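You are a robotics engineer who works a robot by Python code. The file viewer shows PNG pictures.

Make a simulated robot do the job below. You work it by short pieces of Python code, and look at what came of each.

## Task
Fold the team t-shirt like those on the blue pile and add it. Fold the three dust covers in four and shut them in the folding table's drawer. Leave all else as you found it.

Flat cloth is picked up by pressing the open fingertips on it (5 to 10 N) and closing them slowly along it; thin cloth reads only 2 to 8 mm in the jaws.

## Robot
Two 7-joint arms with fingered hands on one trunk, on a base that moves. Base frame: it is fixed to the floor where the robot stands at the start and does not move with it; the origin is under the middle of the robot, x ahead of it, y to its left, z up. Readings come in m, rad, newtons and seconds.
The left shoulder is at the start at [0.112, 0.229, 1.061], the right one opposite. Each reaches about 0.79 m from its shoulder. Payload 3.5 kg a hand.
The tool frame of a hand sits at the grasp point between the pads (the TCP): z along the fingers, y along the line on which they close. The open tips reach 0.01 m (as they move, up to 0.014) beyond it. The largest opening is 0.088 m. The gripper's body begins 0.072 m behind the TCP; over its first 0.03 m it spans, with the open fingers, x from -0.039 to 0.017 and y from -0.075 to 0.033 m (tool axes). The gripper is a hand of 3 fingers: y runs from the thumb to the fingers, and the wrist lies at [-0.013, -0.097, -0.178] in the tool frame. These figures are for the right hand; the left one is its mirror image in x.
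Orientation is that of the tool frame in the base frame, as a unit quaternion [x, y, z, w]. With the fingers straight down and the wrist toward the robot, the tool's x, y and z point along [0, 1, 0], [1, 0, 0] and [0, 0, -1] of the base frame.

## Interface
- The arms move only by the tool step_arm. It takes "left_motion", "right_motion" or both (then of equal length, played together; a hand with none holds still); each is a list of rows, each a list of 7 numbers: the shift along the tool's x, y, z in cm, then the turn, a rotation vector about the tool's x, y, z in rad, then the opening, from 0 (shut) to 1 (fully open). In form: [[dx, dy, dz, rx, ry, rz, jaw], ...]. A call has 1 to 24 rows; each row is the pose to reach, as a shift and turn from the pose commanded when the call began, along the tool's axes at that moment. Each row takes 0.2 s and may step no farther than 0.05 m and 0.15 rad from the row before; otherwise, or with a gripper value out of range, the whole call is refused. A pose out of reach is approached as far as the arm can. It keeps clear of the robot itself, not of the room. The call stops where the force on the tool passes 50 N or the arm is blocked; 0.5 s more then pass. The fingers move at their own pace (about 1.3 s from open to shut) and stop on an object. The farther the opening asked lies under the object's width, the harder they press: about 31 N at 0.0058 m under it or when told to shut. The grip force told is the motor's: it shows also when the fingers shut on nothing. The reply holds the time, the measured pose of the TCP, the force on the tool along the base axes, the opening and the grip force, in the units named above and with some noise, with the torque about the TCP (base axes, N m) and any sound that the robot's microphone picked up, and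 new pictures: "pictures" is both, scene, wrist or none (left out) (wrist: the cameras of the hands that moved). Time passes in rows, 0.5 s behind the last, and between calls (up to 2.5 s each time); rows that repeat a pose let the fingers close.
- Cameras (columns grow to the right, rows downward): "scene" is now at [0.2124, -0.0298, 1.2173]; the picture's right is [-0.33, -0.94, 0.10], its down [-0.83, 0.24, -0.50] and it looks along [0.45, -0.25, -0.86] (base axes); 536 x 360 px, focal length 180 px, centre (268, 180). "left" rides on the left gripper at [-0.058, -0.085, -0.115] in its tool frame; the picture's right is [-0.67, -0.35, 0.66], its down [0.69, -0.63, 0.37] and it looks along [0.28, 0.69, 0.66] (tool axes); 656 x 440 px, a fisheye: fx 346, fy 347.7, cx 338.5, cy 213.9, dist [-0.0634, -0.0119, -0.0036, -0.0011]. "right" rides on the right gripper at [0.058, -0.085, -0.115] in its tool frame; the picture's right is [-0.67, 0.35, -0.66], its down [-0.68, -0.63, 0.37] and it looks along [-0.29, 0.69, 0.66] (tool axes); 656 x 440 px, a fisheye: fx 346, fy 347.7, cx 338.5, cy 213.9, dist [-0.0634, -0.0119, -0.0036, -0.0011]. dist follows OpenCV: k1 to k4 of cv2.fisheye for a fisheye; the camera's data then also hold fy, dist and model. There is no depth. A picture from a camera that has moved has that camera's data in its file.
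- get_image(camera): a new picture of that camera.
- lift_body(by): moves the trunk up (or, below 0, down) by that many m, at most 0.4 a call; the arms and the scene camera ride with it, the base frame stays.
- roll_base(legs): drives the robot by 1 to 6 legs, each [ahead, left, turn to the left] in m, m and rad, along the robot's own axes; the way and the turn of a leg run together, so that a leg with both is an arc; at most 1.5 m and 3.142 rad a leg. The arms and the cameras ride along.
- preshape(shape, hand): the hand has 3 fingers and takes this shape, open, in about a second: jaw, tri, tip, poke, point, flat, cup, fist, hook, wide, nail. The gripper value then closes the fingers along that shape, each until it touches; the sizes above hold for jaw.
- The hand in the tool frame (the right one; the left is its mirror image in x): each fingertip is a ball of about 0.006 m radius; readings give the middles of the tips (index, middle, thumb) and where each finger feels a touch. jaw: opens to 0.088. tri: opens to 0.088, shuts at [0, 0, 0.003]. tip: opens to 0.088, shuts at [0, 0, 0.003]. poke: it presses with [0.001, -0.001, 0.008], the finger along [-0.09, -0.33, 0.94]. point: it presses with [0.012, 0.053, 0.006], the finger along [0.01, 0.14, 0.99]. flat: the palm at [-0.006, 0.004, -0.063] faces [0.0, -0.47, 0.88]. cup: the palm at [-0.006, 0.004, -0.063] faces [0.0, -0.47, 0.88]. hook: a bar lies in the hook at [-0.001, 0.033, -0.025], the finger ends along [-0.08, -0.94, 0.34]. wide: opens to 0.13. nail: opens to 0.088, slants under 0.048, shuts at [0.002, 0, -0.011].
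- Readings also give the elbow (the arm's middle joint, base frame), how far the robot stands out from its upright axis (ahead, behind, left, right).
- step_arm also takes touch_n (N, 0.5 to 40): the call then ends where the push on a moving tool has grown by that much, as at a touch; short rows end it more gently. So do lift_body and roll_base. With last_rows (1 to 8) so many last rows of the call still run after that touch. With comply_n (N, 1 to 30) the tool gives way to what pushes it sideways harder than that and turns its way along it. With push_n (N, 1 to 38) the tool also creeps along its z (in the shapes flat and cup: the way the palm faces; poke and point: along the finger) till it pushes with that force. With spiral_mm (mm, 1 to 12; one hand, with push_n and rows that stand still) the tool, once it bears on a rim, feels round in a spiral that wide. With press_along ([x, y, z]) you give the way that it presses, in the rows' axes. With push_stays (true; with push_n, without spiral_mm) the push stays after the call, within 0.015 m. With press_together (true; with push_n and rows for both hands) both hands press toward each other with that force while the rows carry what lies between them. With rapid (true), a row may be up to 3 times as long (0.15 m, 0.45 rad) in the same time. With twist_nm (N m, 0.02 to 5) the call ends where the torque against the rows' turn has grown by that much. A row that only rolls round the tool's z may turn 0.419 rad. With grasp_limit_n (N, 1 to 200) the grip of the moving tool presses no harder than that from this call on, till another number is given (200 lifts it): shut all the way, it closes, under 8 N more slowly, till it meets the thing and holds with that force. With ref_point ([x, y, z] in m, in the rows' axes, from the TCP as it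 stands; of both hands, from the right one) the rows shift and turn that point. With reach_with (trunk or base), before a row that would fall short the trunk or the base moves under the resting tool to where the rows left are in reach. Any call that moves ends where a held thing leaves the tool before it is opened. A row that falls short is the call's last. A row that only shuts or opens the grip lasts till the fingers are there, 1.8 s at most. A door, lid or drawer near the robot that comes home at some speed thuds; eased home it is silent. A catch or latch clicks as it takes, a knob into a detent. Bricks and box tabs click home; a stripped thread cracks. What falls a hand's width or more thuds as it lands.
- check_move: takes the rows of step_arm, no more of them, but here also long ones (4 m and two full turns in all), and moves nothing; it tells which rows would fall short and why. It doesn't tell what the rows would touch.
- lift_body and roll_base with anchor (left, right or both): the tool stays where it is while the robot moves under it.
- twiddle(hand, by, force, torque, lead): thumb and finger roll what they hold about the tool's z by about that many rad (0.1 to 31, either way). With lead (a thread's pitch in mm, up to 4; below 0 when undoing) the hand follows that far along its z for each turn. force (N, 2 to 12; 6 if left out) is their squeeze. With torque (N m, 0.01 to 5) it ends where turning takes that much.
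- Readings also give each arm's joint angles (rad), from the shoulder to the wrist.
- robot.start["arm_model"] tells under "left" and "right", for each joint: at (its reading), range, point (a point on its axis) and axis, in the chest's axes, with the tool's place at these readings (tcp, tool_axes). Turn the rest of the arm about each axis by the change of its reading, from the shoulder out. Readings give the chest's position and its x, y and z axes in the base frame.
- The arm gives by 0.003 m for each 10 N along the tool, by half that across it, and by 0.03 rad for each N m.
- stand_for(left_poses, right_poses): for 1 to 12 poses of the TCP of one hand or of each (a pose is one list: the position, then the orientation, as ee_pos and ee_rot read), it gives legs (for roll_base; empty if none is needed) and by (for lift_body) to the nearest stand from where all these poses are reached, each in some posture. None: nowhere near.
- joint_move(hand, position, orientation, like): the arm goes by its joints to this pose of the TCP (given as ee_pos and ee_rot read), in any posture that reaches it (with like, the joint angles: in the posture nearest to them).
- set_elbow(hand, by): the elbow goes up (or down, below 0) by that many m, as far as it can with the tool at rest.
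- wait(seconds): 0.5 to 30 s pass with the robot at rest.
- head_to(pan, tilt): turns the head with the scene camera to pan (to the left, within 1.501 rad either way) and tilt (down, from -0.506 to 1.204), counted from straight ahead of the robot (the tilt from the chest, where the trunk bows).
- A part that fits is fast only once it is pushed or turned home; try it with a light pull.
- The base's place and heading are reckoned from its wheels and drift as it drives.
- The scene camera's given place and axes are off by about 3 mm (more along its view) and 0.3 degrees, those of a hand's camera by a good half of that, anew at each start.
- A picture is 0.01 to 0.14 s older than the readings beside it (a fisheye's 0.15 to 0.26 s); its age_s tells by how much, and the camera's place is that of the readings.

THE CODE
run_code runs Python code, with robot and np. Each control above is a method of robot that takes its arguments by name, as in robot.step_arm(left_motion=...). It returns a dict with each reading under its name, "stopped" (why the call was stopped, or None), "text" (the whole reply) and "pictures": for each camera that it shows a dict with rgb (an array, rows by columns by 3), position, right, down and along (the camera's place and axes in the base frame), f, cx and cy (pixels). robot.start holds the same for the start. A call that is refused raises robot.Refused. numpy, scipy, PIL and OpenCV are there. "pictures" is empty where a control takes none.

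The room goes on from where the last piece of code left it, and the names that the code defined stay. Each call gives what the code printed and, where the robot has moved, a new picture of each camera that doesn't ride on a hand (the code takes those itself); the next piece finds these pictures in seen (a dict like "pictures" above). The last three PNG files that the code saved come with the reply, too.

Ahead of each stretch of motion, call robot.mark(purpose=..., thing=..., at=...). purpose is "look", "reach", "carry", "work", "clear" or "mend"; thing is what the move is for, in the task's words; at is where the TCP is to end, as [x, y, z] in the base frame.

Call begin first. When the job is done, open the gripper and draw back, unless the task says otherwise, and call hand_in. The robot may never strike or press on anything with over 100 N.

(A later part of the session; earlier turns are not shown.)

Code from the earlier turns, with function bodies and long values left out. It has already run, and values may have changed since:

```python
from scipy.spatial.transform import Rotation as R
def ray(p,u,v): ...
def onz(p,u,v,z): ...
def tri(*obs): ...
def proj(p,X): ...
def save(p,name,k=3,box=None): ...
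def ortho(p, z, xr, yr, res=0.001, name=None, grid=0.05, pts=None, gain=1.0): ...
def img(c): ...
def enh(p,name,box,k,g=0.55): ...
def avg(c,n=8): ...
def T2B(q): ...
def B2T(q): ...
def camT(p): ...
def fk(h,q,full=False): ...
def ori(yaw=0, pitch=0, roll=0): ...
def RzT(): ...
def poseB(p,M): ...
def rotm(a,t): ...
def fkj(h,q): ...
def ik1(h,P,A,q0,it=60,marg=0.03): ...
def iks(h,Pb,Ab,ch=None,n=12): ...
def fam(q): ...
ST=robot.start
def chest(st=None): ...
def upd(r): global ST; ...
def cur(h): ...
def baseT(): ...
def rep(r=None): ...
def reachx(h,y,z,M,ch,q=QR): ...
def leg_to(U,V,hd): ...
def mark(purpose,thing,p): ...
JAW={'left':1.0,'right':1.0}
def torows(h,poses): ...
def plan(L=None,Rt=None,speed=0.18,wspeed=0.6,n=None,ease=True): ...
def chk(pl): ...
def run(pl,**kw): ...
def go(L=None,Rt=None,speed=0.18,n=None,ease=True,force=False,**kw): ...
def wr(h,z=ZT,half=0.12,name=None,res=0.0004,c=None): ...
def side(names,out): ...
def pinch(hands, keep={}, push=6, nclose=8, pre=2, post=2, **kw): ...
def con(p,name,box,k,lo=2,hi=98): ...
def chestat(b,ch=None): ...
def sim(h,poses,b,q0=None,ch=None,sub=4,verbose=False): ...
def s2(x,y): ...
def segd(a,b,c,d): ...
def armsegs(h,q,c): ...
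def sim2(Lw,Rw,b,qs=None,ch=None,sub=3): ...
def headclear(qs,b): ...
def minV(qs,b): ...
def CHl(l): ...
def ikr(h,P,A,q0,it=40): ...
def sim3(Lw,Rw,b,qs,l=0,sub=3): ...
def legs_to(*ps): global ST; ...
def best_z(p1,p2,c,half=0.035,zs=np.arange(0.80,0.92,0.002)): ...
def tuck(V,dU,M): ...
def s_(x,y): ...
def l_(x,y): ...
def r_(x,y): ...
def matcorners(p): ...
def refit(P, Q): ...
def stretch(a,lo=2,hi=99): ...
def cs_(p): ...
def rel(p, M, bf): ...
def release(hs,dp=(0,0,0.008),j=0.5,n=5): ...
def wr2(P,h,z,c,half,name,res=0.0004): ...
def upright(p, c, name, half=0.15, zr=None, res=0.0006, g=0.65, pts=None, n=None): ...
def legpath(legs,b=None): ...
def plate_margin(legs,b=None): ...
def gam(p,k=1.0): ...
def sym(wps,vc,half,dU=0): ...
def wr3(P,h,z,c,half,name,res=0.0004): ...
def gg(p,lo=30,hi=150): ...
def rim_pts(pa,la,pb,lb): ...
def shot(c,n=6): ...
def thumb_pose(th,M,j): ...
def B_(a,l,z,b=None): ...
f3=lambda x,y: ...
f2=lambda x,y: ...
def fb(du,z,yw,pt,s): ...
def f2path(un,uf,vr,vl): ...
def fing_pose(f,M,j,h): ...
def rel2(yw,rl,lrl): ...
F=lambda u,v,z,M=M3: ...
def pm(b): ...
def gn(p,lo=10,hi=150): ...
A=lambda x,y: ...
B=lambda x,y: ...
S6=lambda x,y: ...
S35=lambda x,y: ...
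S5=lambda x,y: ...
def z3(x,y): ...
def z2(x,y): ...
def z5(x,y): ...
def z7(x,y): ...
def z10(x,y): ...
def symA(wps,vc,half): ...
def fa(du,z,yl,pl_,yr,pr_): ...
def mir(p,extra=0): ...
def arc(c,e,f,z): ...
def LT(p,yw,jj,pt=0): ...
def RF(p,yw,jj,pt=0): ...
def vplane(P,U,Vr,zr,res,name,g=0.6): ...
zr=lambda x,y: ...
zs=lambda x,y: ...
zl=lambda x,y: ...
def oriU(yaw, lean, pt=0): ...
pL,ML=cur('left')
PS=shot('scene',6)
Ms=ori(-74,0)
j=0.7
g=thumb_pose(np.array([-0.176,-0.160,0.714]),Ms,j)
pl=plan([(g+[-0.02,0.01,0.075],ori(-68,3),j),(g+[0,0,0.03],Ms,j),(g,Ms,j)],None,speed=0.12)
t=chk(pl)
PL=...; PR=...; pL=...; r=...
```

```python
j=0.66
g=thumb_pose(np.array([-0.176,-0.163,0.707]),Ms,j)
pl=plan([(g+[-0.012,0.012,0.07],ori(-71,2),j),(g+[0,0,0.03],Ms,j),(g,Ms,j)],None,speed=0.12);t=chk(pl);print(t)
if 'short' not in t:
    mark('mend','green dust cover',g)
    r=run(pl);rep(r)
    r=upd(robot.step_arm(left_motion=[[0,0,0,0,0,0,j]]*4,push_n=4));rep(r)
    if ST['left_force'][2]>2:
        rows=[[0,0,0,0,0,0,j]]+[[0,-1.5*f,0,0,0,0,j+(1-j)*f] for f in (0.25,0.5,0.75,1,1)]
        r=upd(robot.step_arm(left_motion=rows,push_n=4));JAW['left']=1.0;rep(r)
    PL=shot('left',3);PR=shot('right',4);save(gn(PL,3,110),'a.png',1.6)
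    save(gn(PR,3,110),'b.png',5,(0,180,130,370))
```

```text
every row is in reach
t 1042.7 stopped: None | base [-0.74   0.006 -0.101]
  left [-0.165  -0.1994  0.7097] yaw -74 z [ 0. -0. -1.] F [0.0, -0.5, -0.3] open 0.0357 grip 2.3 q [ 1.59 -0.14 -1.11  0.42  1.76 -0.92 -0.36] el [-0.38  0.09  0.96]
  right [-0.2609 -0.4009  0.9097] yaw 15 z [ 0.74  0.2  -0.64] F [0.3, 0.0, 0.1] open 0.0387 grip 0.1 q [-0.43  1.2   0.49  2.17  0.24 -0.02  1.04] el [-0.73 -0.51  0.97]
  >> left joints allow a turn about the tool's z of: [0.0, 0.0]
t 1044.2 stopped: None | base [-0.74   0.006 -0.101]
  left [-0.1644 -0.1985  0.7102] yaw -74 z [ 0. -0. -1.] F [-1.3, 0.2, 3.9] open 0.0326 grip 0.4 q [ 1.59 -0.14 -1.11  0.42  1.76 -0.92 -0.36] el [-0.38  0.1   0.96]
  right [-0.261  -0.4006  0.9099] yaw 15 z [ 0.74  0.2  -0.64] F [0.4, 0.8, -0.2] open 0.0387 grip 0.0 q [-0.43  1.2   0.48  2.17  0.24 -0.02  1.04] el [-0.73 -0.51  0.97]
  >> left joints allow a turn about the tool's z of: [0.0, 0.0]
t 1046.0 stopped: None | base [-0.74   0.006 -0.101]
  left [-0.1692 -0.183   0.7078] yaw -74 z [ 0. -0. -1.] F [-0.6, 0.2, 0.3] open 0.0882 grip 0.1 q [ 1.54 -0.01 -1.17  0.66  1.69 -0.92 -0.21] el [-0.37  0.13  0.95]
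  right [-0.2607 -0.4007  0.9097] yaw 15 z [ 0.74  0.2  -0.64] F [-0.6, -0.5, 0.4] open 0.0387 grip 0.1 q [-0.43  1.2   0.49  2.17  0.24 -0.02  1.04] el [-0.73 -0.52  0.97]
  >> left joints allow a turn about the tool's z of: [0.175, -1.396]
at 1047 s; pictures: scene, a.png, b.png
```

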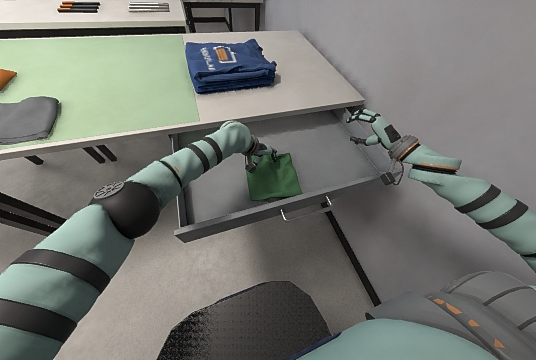

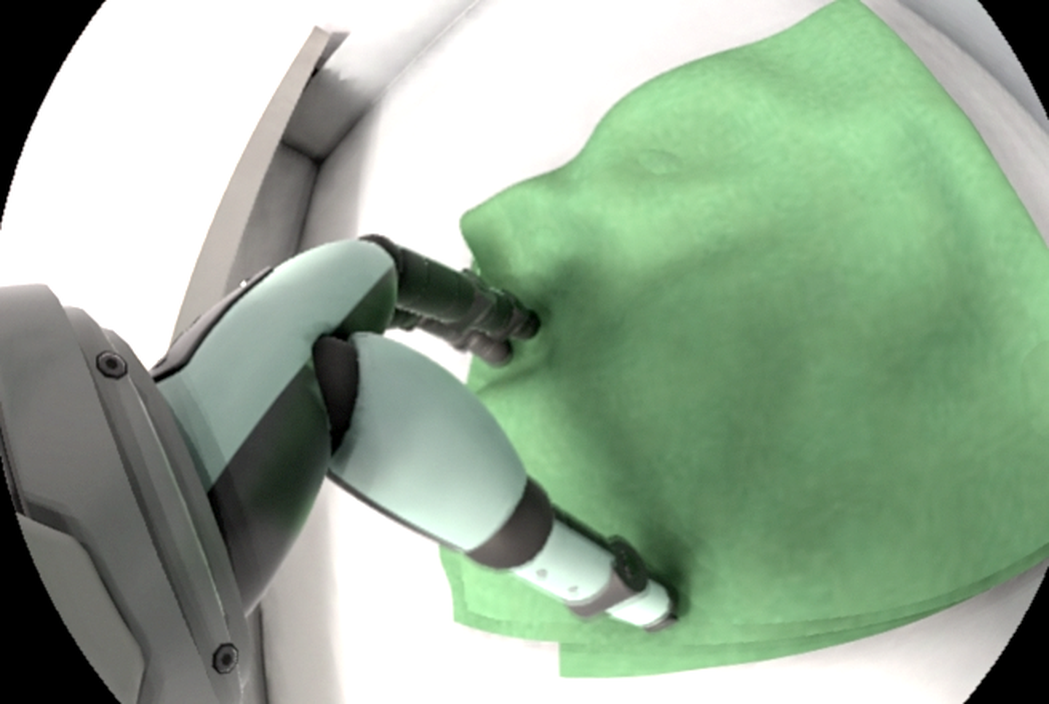

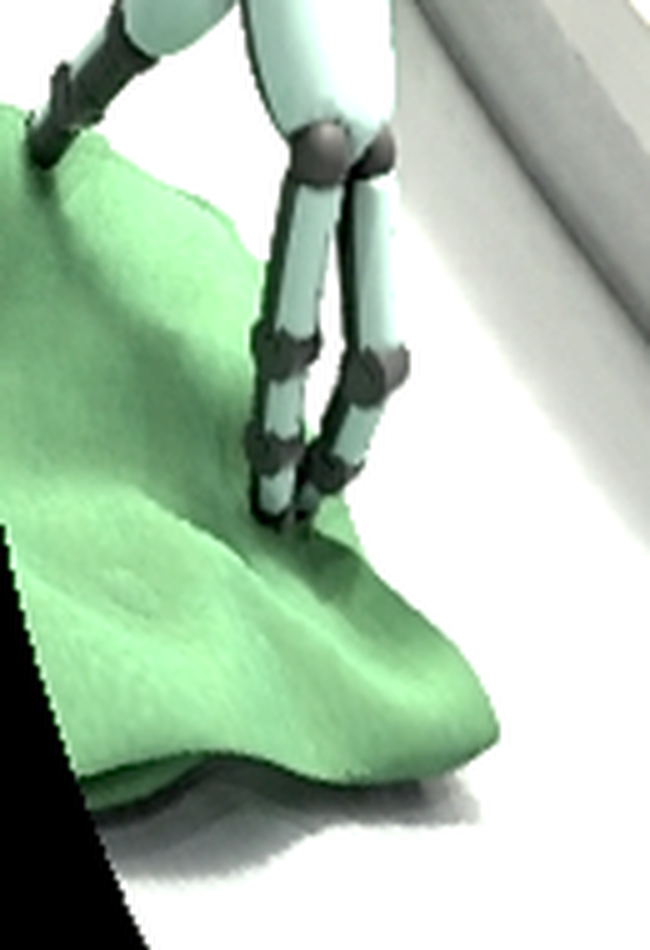

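```python
pL=cur('left')[0];b=baseT()
Lw=[(pL+[0,0,0.045],Ms,1.0),([-0.18,-0.10,0.86],ori(-76,4),0.75),(B_(0.60,0.12,0.95),ori(-86,4),0.45)]
Rw=[([-0.265,-0.39,0.915],ori(20,46),0.45),([-0.28,-0.30,0.94],ori(45,28),0.45),(B_(0.44,-0.11,0.95),ori(80,8),0.45)]
q0={h:np.array(ST[h+'_joint angles']) for h in('left','right')}
s,qq=sim3([cur('left')]+[w[:2] for w in Lw],[cur('right')]+[w[:2] for w in Rw],b,q0,0.003);print(s)
pl=plan(Lw,Rw,speed=0.2);t=chk(pl);print(t)
legs=legs_to((-0.70,0.30,0),(-0.50,0.48,0),(-0.32,0.50,0));print(legs,plate_margin(legs))
if 'short' not in t and s['clear']>0 and s['minV']>-0.66:
    mark('clear','green dust cover',Lw[-1][0])
    r=run(pl);rep(r)
    PSg=shot('scene',6);ortho(gn(PSg,3,130),0.706,(-0.36,0.0),(-0.45,0.1),res=0.0006,name='a.png')
```

```text
{'err': 0.0, 'clear': 0.169, 'el': 0.93, 'head': 0.225, 'minV': -0.6}
every row is in reach
[[0.03944516497207542, 0.2942732754954619, 0.0017704373520887606], [0.19999999999999984, 0.18000000000000005, 0.0], [0.17999999999999994, 0.020000000000000073, 0.0]] 0.118
t 1050.4 stopped: None | base [-0.74   0.006 -0.101]
  left [-0.1391  0.125   0.9493] yaw -86 z [ 0.01 -0.07 -1.  ] F [0.0, -0.1, -0.2] open 0.0405 grip 0.0 q [ 1.56  0.94 -0.87  1.35  2.42 -1.58 -0.31] el [-0.37  0.39  1.05]
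  right [-0.2967 -0.1033  0.9481] yaw 80 z [ 0.03  0.13 -0.99] F [-0.3, 0.0, 0.3] open 0.0387 grip 0.0 q [-0.78  2.39  1.14  2.03 -0.78  0.69  2.17] el [-0.49 -0.43  1.19]
  >> left joints allow a turn about the tool's z of: [0.698, -3.142]
  >> right joints allow a turn about the tool's z of: [0.524, -0.698]
at 1050 s; pictures: scene, a.png
```

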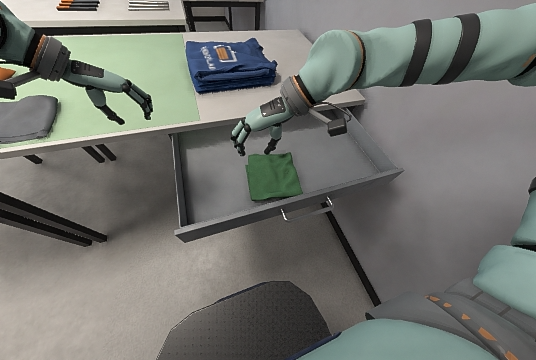

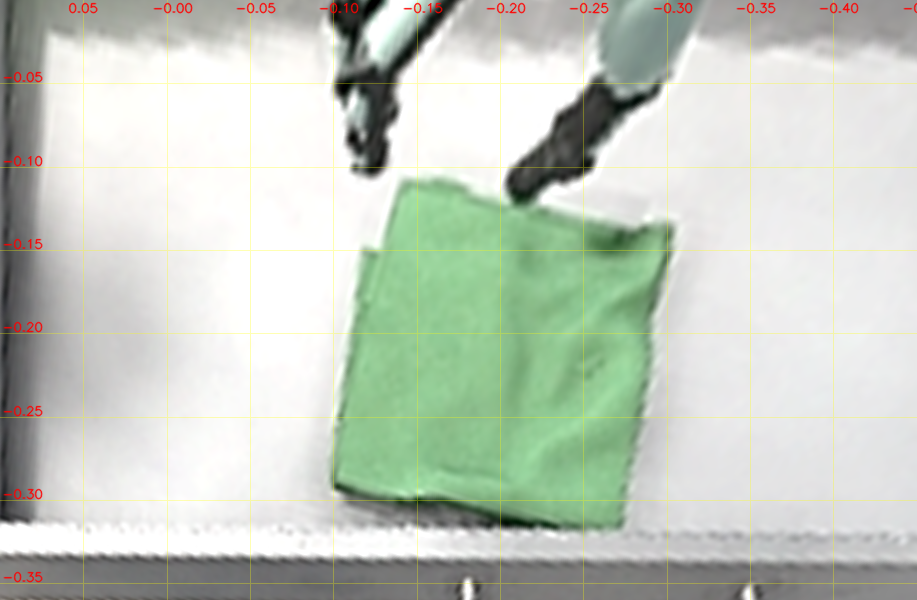

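```python
mark('reach','grey dust cover',[0.11,0.43,0.81])
r=upd(robot.roll_base(legs=legs));rep(r)
r=upd(robot.head_to(pan=0.15,tilt=0.6))
PS=shot('scene',10);PR=shot('right',4);PL=shot('left',4)
ortho(PS,0.801,(-0.06,0.76),(-0.05,0.9),res=0.001,name='a.png');save(PR,'b.png',1.6);save(PL,'c.png',1.6)
```

```text
t 1055.7 stopped: None | base [-0.326  0.51  -0.732]
  left [0.28   0.6203 0.9472] yaw -87 z [ 0.   -0.07 -1.  ] F [0.2, -0.2, 0.0] open 0.0405 grip 0.1 q [ 1.56  0.94 -0.87  1.35  2.42 -1.59 -0.31] el [0.06 0.89 1.05]
  right [0.1196 0.3922 0.9466] yaw 79 z [ 0.02  0.13 -0.99] F [-0.6, 0.0, 0.7] open 0.0387 grip 0.1 q [-0.78  2.39  1.14  2.03 -0.78  0.69  2.17] el [-0.08  0.06  1.19]
at 1057 s; pictures: scene, a.png, b.png, c.png
```

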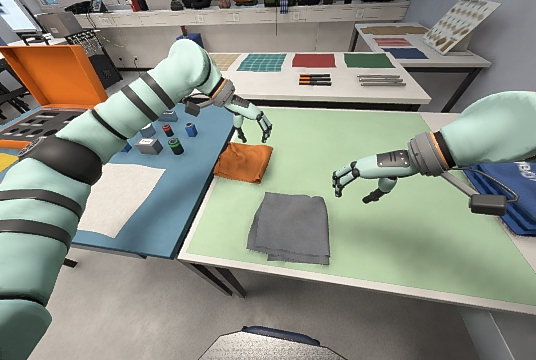

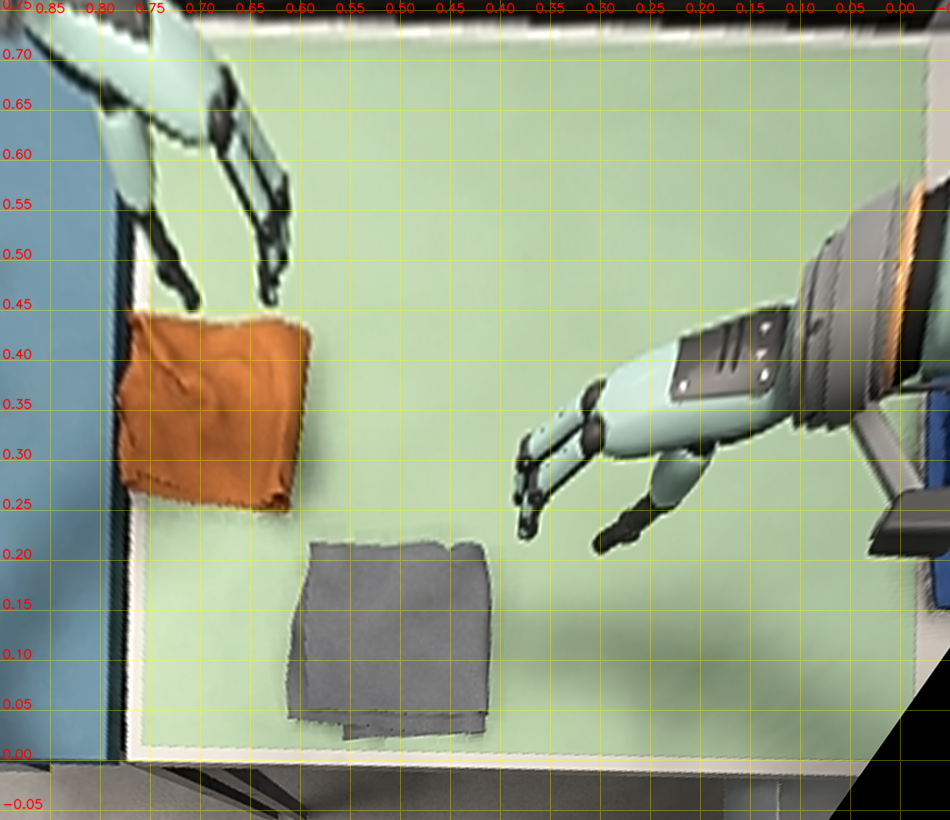

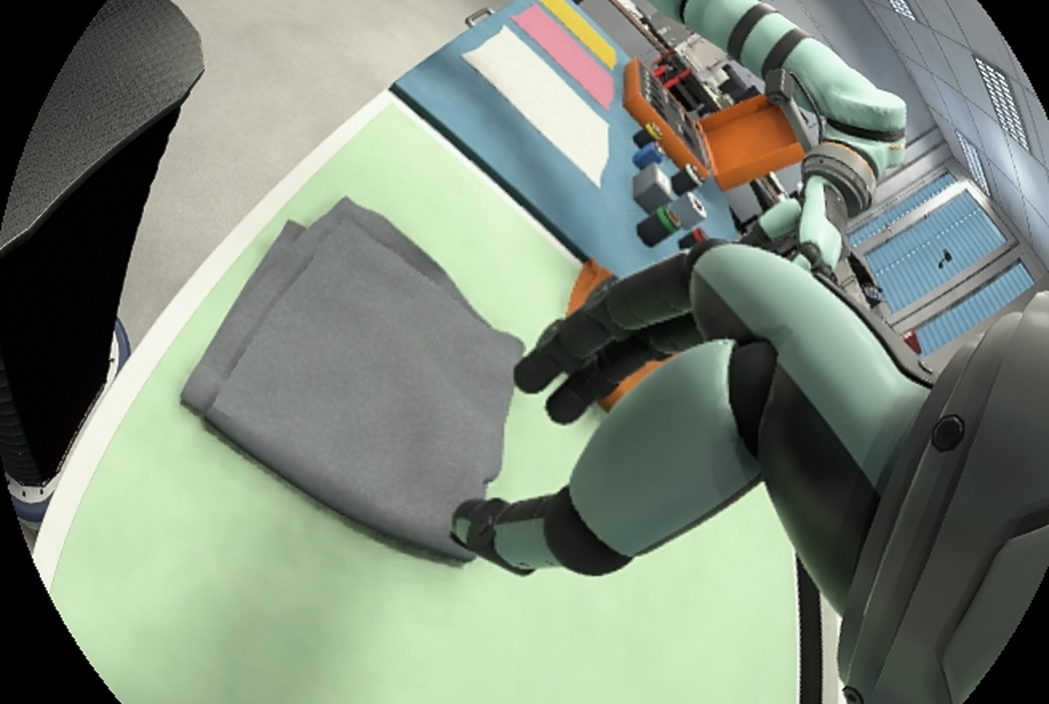

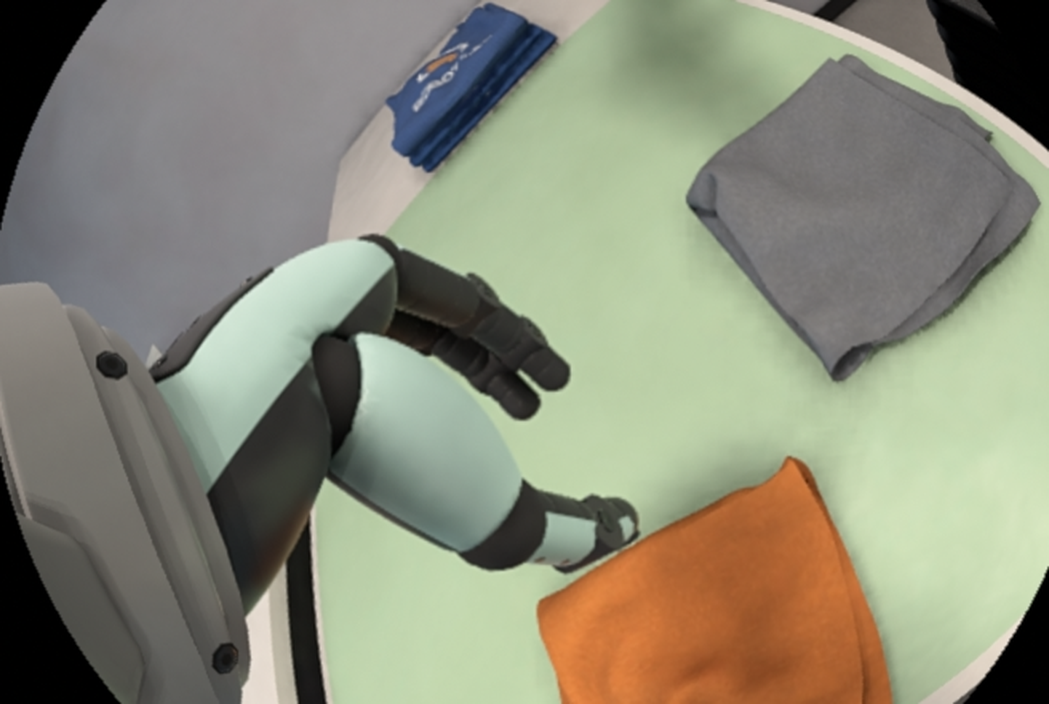

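```python
refit([[-0.003,-0.015],[0.015,0.759],[0.713,-0.026]],[[0,0],[0,0.765],[0.708,0]]);print(baseT())
PS=shot('scene',10);PR=shot('right',5);PL=shot('left',5)
ortho(PS,0.808,(-0.02,0.48),(0.36,0.82),res=0.0006,name='a.png')
wr3(gg(PR,40,190),'right',0.806,(0.11,0.50),0.14,'b.png',res=0.00032);wr3(PL,'left',0.806,(0.33,0.66),0.14,'c.png',res=0.00032)
```

```text
dth -1.13 t [ 0.0007 -0.011 ] res [[-0.004, -0.004], [-0.001, 0.005], [0.004, -0.001]]
[-0.3368  0.5147  0.4008]
at 1057 s; pictures: a.png, b.png, c.png
```

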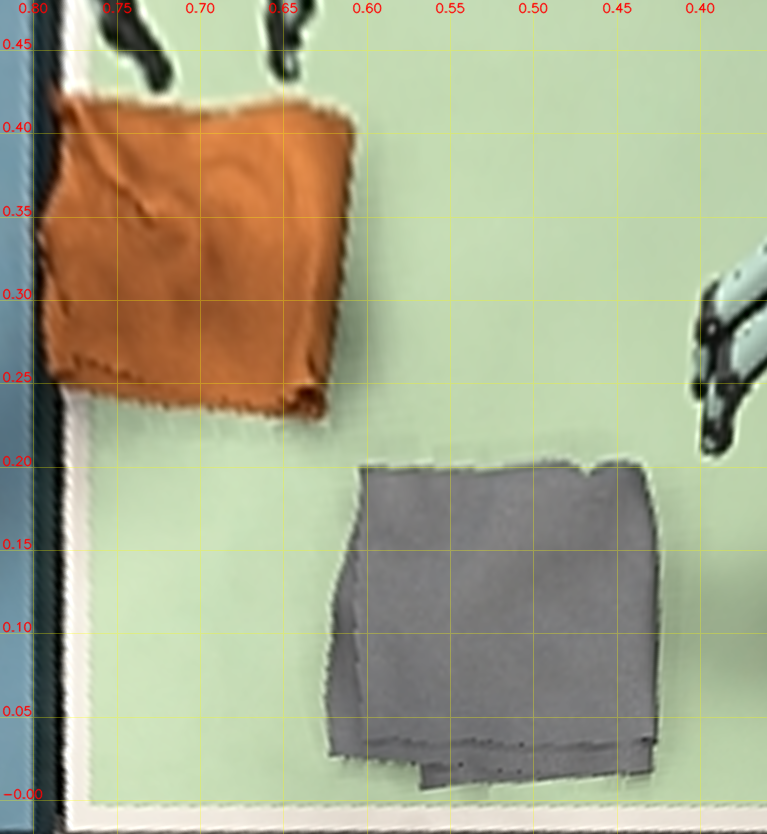

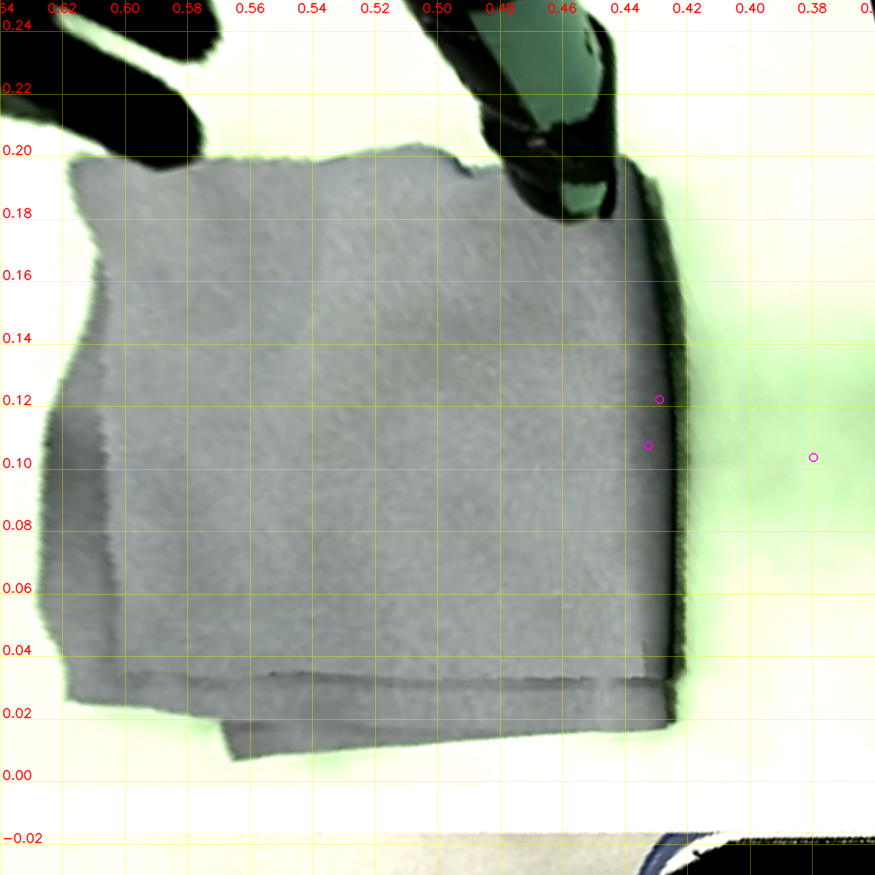

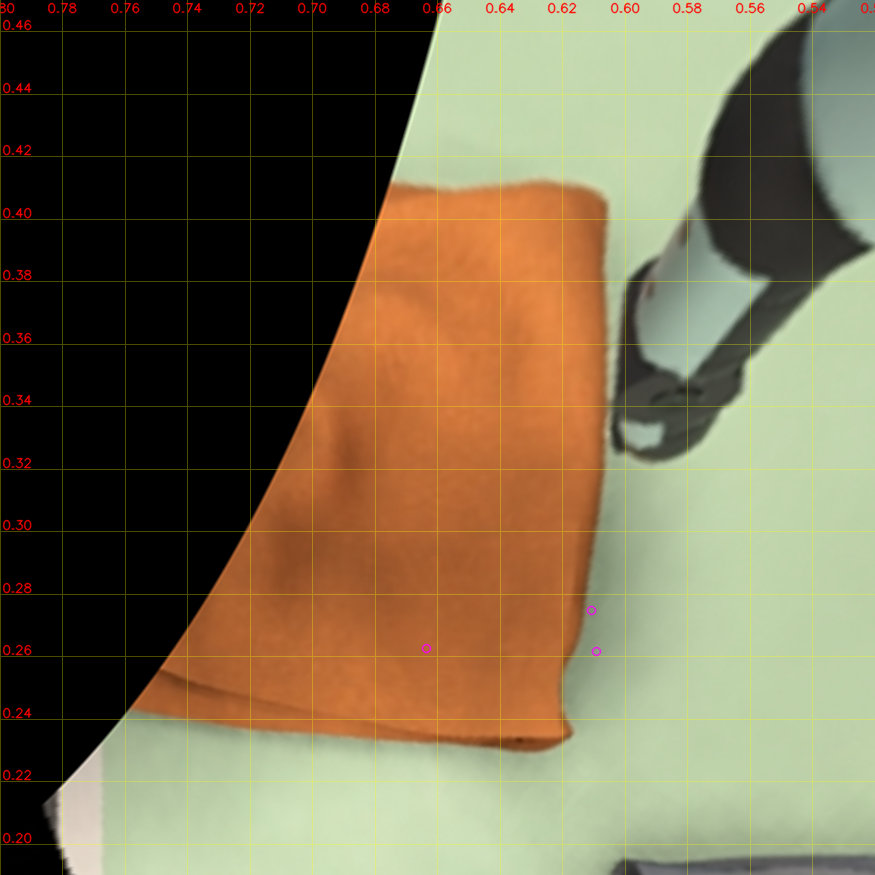

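```python
jL=0.46;jR=0.44;MLg=ori(-94,-5);MRg=ori(90,5)
gL=fing_pose(np.array([0.321,0.602,0.809]),MLg,jL,'left');gR=thumb_pose(np.array([0.109,0.412,0.809]),MRg,jR);print(gL,gR)
Lw=[(gL+[-0.015,0.0,0.085],ori(-91,-2),jL),(gL+[0,0,0.035],MLg,jL)];Rw=[(gR+[0,-0.008,0.085],ori(87,6),jR),(gR+[0,0,0.035],MRg,jR)]
pl=plan(Lw+[(gL,MLg,jL)],Rw+[(gR,MRg,jR)],speed=0.12);t=chk(pl);print(t)
if 'short' not in t:
    mark('reach','grey and orange dust covers',gR)
    r=go(Lw,Rw,speed=0.14);rep(r)
    PR=shot('right',4);PL=shot('left',4)
    wr3(gg(PR,40,190),'right',0.808,(0.11,0.45),0.10,'b.png',res=0.00025);wr3(PL,'left',0.812,(0.33,0.62),0.10,'c.png',res=0.00025)
```

```text
[0.3208 0.6277 0.8143] [0.1095 0.4371 0.8137]
right hand would fall short: row 6, 7, 8 (row 6: joint 1, 2 at its end (1 is at the shoulder); short by 0.019 m and 0.017 rad; another posture of the arm reaches the last pose; with reach_with the robot looks for a place from which the rows are in reach)
at 1057 s; pictures: scene
```

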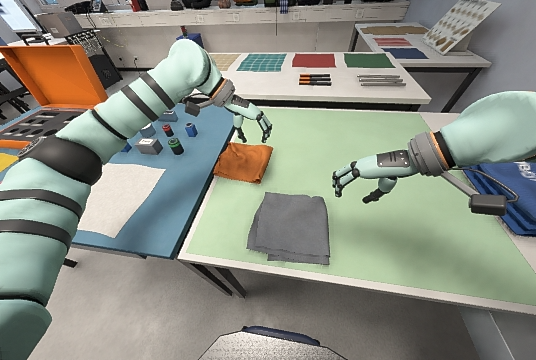

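```python
for dz in (0.10,0.115):
    Lw=[(gL+[0,0,dz+0.03],MLg,jL),(gL+[0,0,dz-0.008],MLg,jL),(gL+[0,0.02,dz-0.008],MLg,jL),(gL+[0,0.05,dz+0.1],MLg,jL)]
    Rw=[(gR+[0,0,dz+0.03],MRg,jR),(gR+[0,0,dz-0.008],MRg,jR),(gR+[0,0.02,dz-0.008],MRg,jR),(gR+[0,0.05,dz+0.1],MRg,jR)]
    print(dz,chk(plan(Lw,Rw,speed=0.12)))
am=robot.start['arm_model']['right'];print(np.round(am['range'],2),ST['trunk travel left (down, up)'])
```

```text
0.1 right hand would fall short: row 6, 7, 8, 9, 10, 11 (row 6: joint 1, 2 at its end (1 is at the shoulder); short by 0.015 m and 0.0 rad; another posture of the arm reaches the last pose; with reach_with the robot looks for a place from which the rows are in reach)
0.115 right hand would fall short: row 6, 7, 8, 9, 10, 11 (row 6: joint 1, 2 at its end (1 is at the shoulder); short by 0.01 m and 0.0 rad; another posture of the arm reaches the last pose; with reach_with the robot looks for a place from which the rows are in reach)
[[-1.15  2.97]
 [-0.4   2.57]
 [-2.57  2.57]
 [ 0.03  2.51]
 [-2.86  2.86]
 [-2.86  2.86]
 [-3.    3.  ]] [-0.135, 0.319]
at 1057 s; pictures: scene
```

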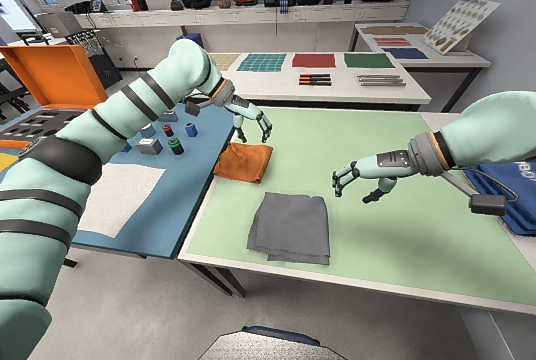

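```python
b=baseT();c=chestat(b,CHl(0.002));tg=gR+[0,0,0.085]
qn,e,pts=ikr('right',c['A'].T@(tg-c['p']),c['A'].T@MRg,np.array([1.2,0.7,-0.75,1.7,2.1,-1.6,-0.1]),it=80);print(np.round(qn,2),e,np.round(c['A']@pts[3]+c['p'],2))
q1=np.array(ST['right_joint angles'])
for t in np.linspace(0,1,9):
    sg=armsegs('right',q1*(1-t)+qn*t,c);print(round(t,2),np.round(sg[0][1],2),np.round(sg[1][1],2),np.round(sg[3][1],2))
```

```text
[ 1.24  1.04 -0.67  2.07  2.15 -1.43  0.04] 3.240541691115778e-06 [-0.    0.08  0.98]
0.0 [-0.08  0.07  1.18] [0.1  0.28 1.1 ] [0.1  0.4  0.94]
0.12 [-0.13  0.04  1.18] [0.09 0.22 1.13] [0.16 0.37 1.01]
0.25 [-0.17  0.01  1.16] [0.07 0.17 1.14] [0.21 0.3  1.07]
0.38 [-0.19 -0.01  1.12] [0.06 0.13 1.13] [0.24 0.23 1.1 ]
0.5 [-0.19 -0.02  1.08] [0.07 0.11 1.11] [0.25 0.17 1.07]
0.62 [-0.16 -0.02  1.03] [0.08 0.12 1.08] [0.26 0.18 1.01]
0.75 [-0.12 -0.    0.99] [0.1  0.17 1.06] [0.24 0.26 0.94]
0.88 [-0.06  0.03  0.97] [0.12 0.24 1.06] [0.19 0.36 0.91]
1.0 [-0.    0.08  0.98] [0.12 0.33 1.07] [0.11 0.44 0.9 ]
at 1057 s; pictures: none, as the robot has not moved
```

```python
mark('reach','grey and orange dust covers',gR)
try:
    r=upd(robot.joint_move(hand='right',position=[float(x) for x in T2B(tg)],orientation=[float(x) for x in R.from_matrix(RzT()@MRg).as_quat()],like=[float(x) for x in qn]));rep(r)
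    Lw=[(gL+[-0.012,0.0,0.075],ori(-92,-3),jL),(gL+[0,0,0.035],MLg,jL)];Rw=[(gR+[0,0,0.06],MRg,jR),(gR+[0,0,0.035],MRg,jR)]
    r=go(Lw,Rw,speed=0.14);rep(r)
    PR=shot('right',4);PL=shot('left',4)
    wr3(gg(PR,40,190),'right',0.808,(0.11,0.45),0.10,'b.png',res=0.00025);wr3(PL,'left',0.812,(0.33,0.62),0.10,'c.png',res=0.00025)
except robot.Refused as ex: print(ex)
```

```text
t 1061.7 stopped: None | base [-0.337  0.515  0.401]
  left [0.2647 0.6362 0.9475] yaw -86 z [ 0.   -0.07 -1.  ] F [0.7, -0.9, -0.9] open 0.0405 grip 0.0 q [ 1.56  0.94 -0.87  1.35  2.42 -1.58 -0.31] el [0.04 0.9  1.05]
  right [0.1095 0.4373 0.8998] yaw 90 z [ 0.    0.09 -1.  ] F [0.0, -1.0, -0.2] open 0.0388 grip 0.0 q [ 1.22  1.05 -0.69  2.09  2.13 -1.39  0.03] el [-0.01  0.08  0.99]
t 1063.3 stopped: None | base [-0.337  0.515  0.401]
  left [0.3221 0.6286 0.8476] yaw -94 z [-0.    0.09 -1.  ] F [0.0, 0.2, 0.2] open 0.0405 grip 0.1 q [ 1.59  0.62 -0.94  0.81  2.33 -1.74 -0.64] el [0.07 0.81 1.02]
  right [0.1098 0.437  0.8475] yaw 90 z [-0.    0.08 -1.  ] F [0.3, -1.2, 0.5] open 0.0384 grip 0.1 q [ 1.1   1.01 -0.72  2.08  2.   -1.34 -0.05] el [-0.02  0.08  0.96]
  >> left joints allow a turn about the tool's z of: [0.175, -3.316]
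  >> right joints allow a turn about the tool's z of: [1.92, -1.396]
at 1063 s; pictures: scene, b.png, c.png
```

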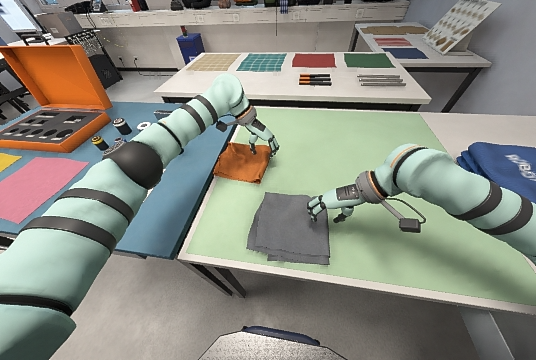

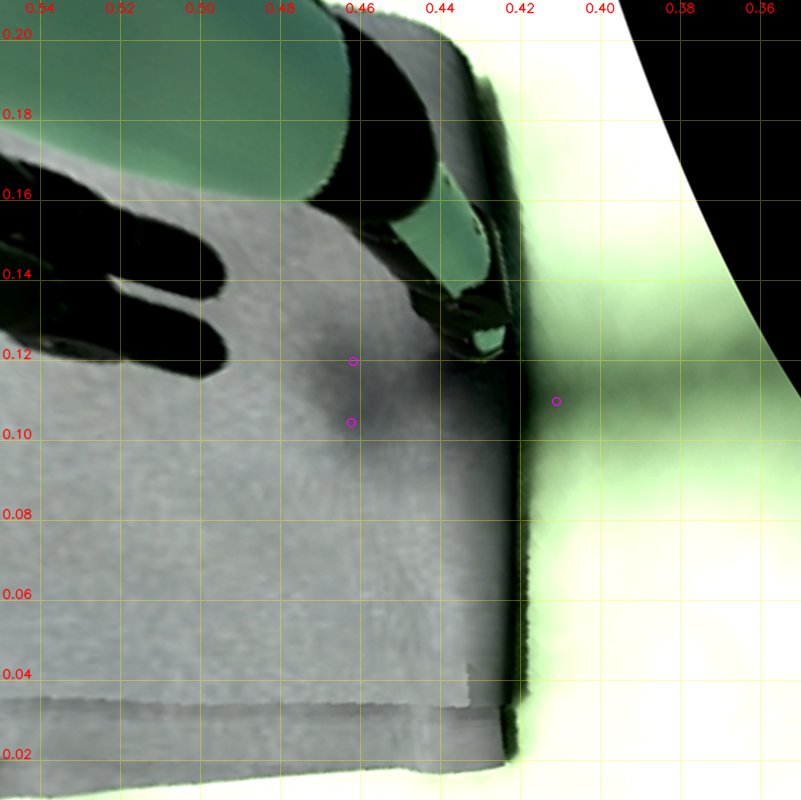

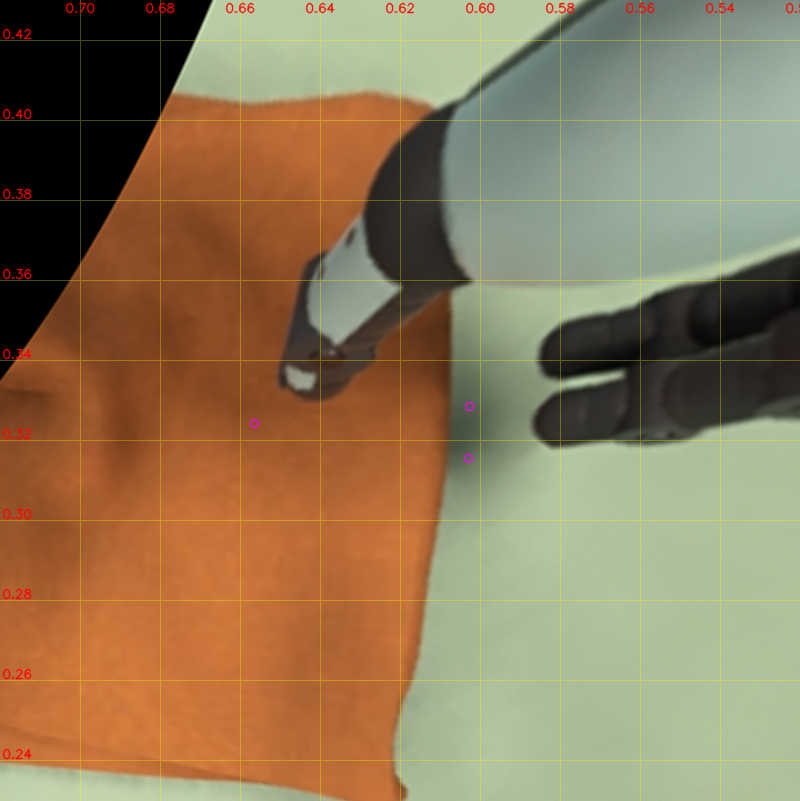

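```python
r=go([(gL+[-0.001,-0.002,0.001],MLg,jL)],[(gR+[0,0,0.001],MRg,jR)],speed=0.06)
r=pinch(['left','right'],{'left':-1,'right':1},push=7,nclose=8,pre=3);rep(r);print(ST['left_fingertips'],ST['right_fingertips'])
cL=cur('left')[0];cR=cur('right')[0]
mark('carry','grey and orange dust covers',cR+[0,0.025,0.07])
r=go([(cL+[0,0.018,0.07],MLg,0)],[(cR+[0,0.022,0.07],MRg,0)],speed=0.08);rep(r);print(ST['left_fingertips'],ST['right_fingertips'])
PL=shot('left',3);PR=shot('right',3);PS=shot('scene',4)
save(PL,'a.png',1.6);save(gg(PR,20,190),'b.png',1.6);save(PS,'c.png',6,(190,110,360,280))
```

```text
t 1067.6 stopped: None | base [-0.337  0.515  0.401]
  left [0.3205 0.6433 0.8085] yaw -94 z [ 0.01  0.08 -1.  ] F [-2.4, -1.1, 7.6] open 0.0047 grip 30.5 q [ 1.52  0.61 -0.92  0.8   2.27 -1.69 -0.73] el [0.06 0.82 0.99]
  right [0.1067 0.4563 0.8104] yaw 90 z [ 0.    0.08 -1.  ] F [0.3, -1.2, 6.3] open 0.0062 grip 31.2 q [ 1.06  0.93 -0.78  2.04  1.88 -1.3  -0.06] el [-0.01  0.1   0.93]
  >> left_touch: [[-0.0073, 0.0097, 0.0104], -, -]
  >> left joints allow a turn about the tool's z of: [0.175, -2.967]
  >> right joints allow a turn about the tool's z of: [1.92, -4.189]
[[-0.0048, 0.0084, 0.0025], [0.0086, 0.0053, 0.0026], [-0.0001, -0.0008, -0.0013]] [[0.0056, 0.0087, 0.0029], [-0.0079, 0.0099, 0.0033], [0.0, -0.0032, -0.0001]]
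t 1069.4 stopped: None | base [-0.337  0.515  0.401]
  left [0.3212 0.6641 0.8765] yaw -94 z [ 0.01  0.09 -1.  ] F [0.5, 0.3, -0.5] open 0.0046 grip 31.4 q [ 1.59  0.7  -0.89  0.86  2.37 -1.83 -0.6 ] el [0.06 0.84 1.03]
  right [0.1103 0.4807 0.8777] yaw 90 z [-0.    0.09 -1.  ] F [0.1, 0.8, 0.0] open 0.0058 grip 30.7 q [ 1.25  0.92 -0.78  2.06  1.99 -1.36  0.09] el [0.02 0.11 0.98]
  >> left joints allow a turn about the tool's z of: [0.175, -3.316]
  >> right joints allow a turn about the tool's z of: [1.92, -1.222]
[[-0.0048, 0.0084, 0.0025], [0.0086, 0.0053, 0.0026], [-0.0009, -0.0008, -0.0018]] [[0.0049, 0.0081, 0.0031], [-0.0054, 0.0097, 0.0041], [0.0, -0.0032, -0.0001]]
at 1069 s; pictures: scene, a.png, b.png, c.png
```

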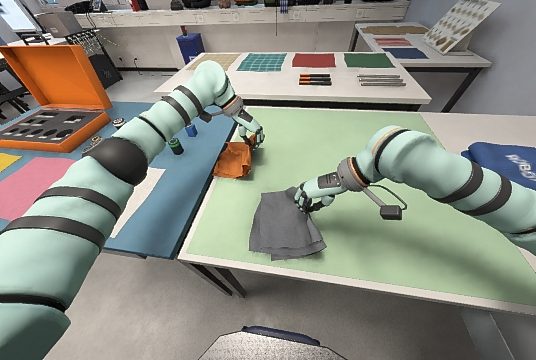

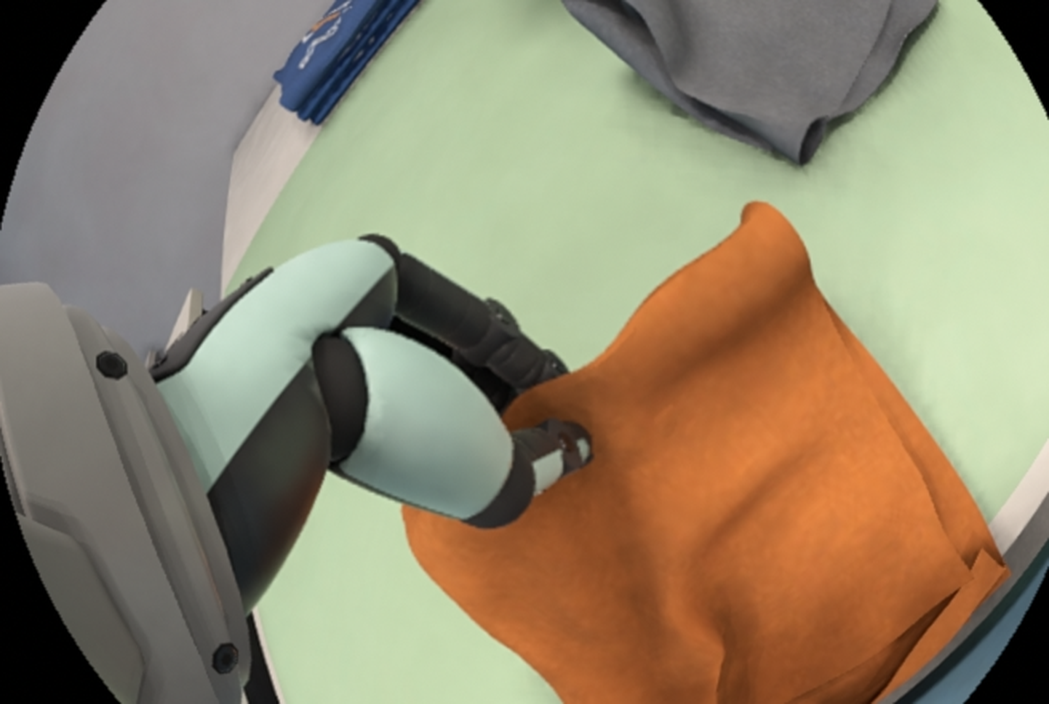

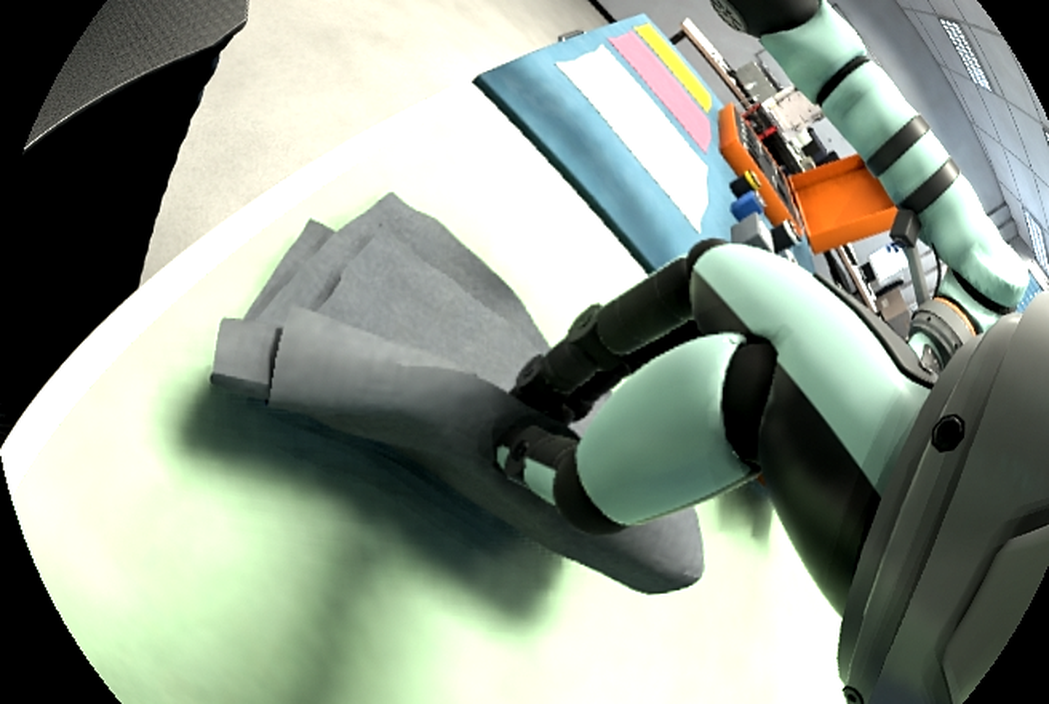

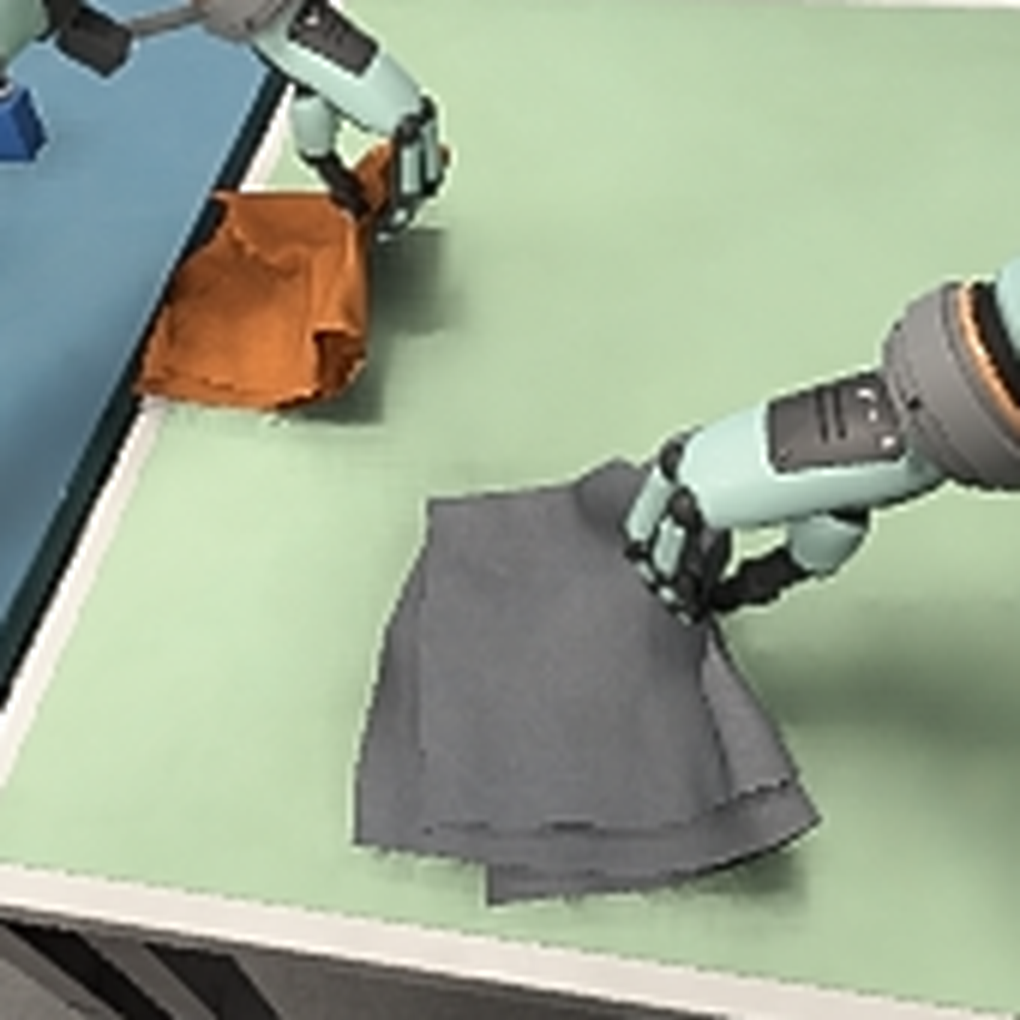

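```python
Lw=[([0.315,0.69,0.95],ori(-92,0),0),([0.29,0.68,1.03],ori(-82,8),0),([0.255,0.65,1.06],ori(-55,14),0),([0.24,0.62,1.06],ori(-25,18),0)]
Rw=[([0.115,0.505,0.96],ori(88,6),0),([0.125,0.49,1.035],ori(80,10),0),([0.16,0.40,1.06],ori(55,15),0),([0.20,0.31,1.06],ori(25,20),0)]
q0={h:np.array(ST[h+'_joint angles']) for h in('left','right')};b=baseT()
s,qq=sim3([cur('left')]+[w[:2] for w in Lw],[cur('right')]+[w[:2] for w in Rw],b,q0,0.003);print(s)
pl=plan(Lw,Rw,speed=0.13);t=chk(pl);print(t)
if 'short' not in t and s['clear']>0:
    mark('carry','grey and orange dust covers',Rw[-1][0])
    r=run(pl);rep(r)
    PS=shot('scene',3);PL=shot('left',3);PR=shot('right',3);PS=shot('scene',4)
    save(PL,'a.png',1.6);save(gg(PR,20,190),'b.png',1.6);save(PS,'c.png',3,(120,0,500,260))
```

```text
{'err': 0.0, 'clear': 0.192, 'el': 0.98, 'head': 0.173, 'minV': -0.05}
every row is in reach
t 1073.0 stopped: None | base [-0.337  0.515  0.401]
  left [0.2374 0.6178 1.0611] yaw -25 z [ 0.28 -0.12 -0.95] F [0.4, -3.3, 0.7] open 0.0008 grip 31.4 q [ 1.79  1.21 -0.99  2.01  1.56 -1.36  1.28] el [-0.01  0.95  1.13]
  right [0.198  0.3051 1.0582] yaw 25 z [ 0.31  0.15 -0.94] F [-0.2, -0.5, -0.1] open 0.0052 grip 30.6 q [ 1.34  1.58 -0.55  2.18  1.7  -1.21  1.03] el [-0.1   0.01  1.11]
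  >> left joints allow a turn about the tool's z of: [1.92, -2.094]
  >> right joints allow a turn about the tool's z of: [1.222, -1.571]
at 1083 s; pictures: scene, a.png, b.png, c.png
```

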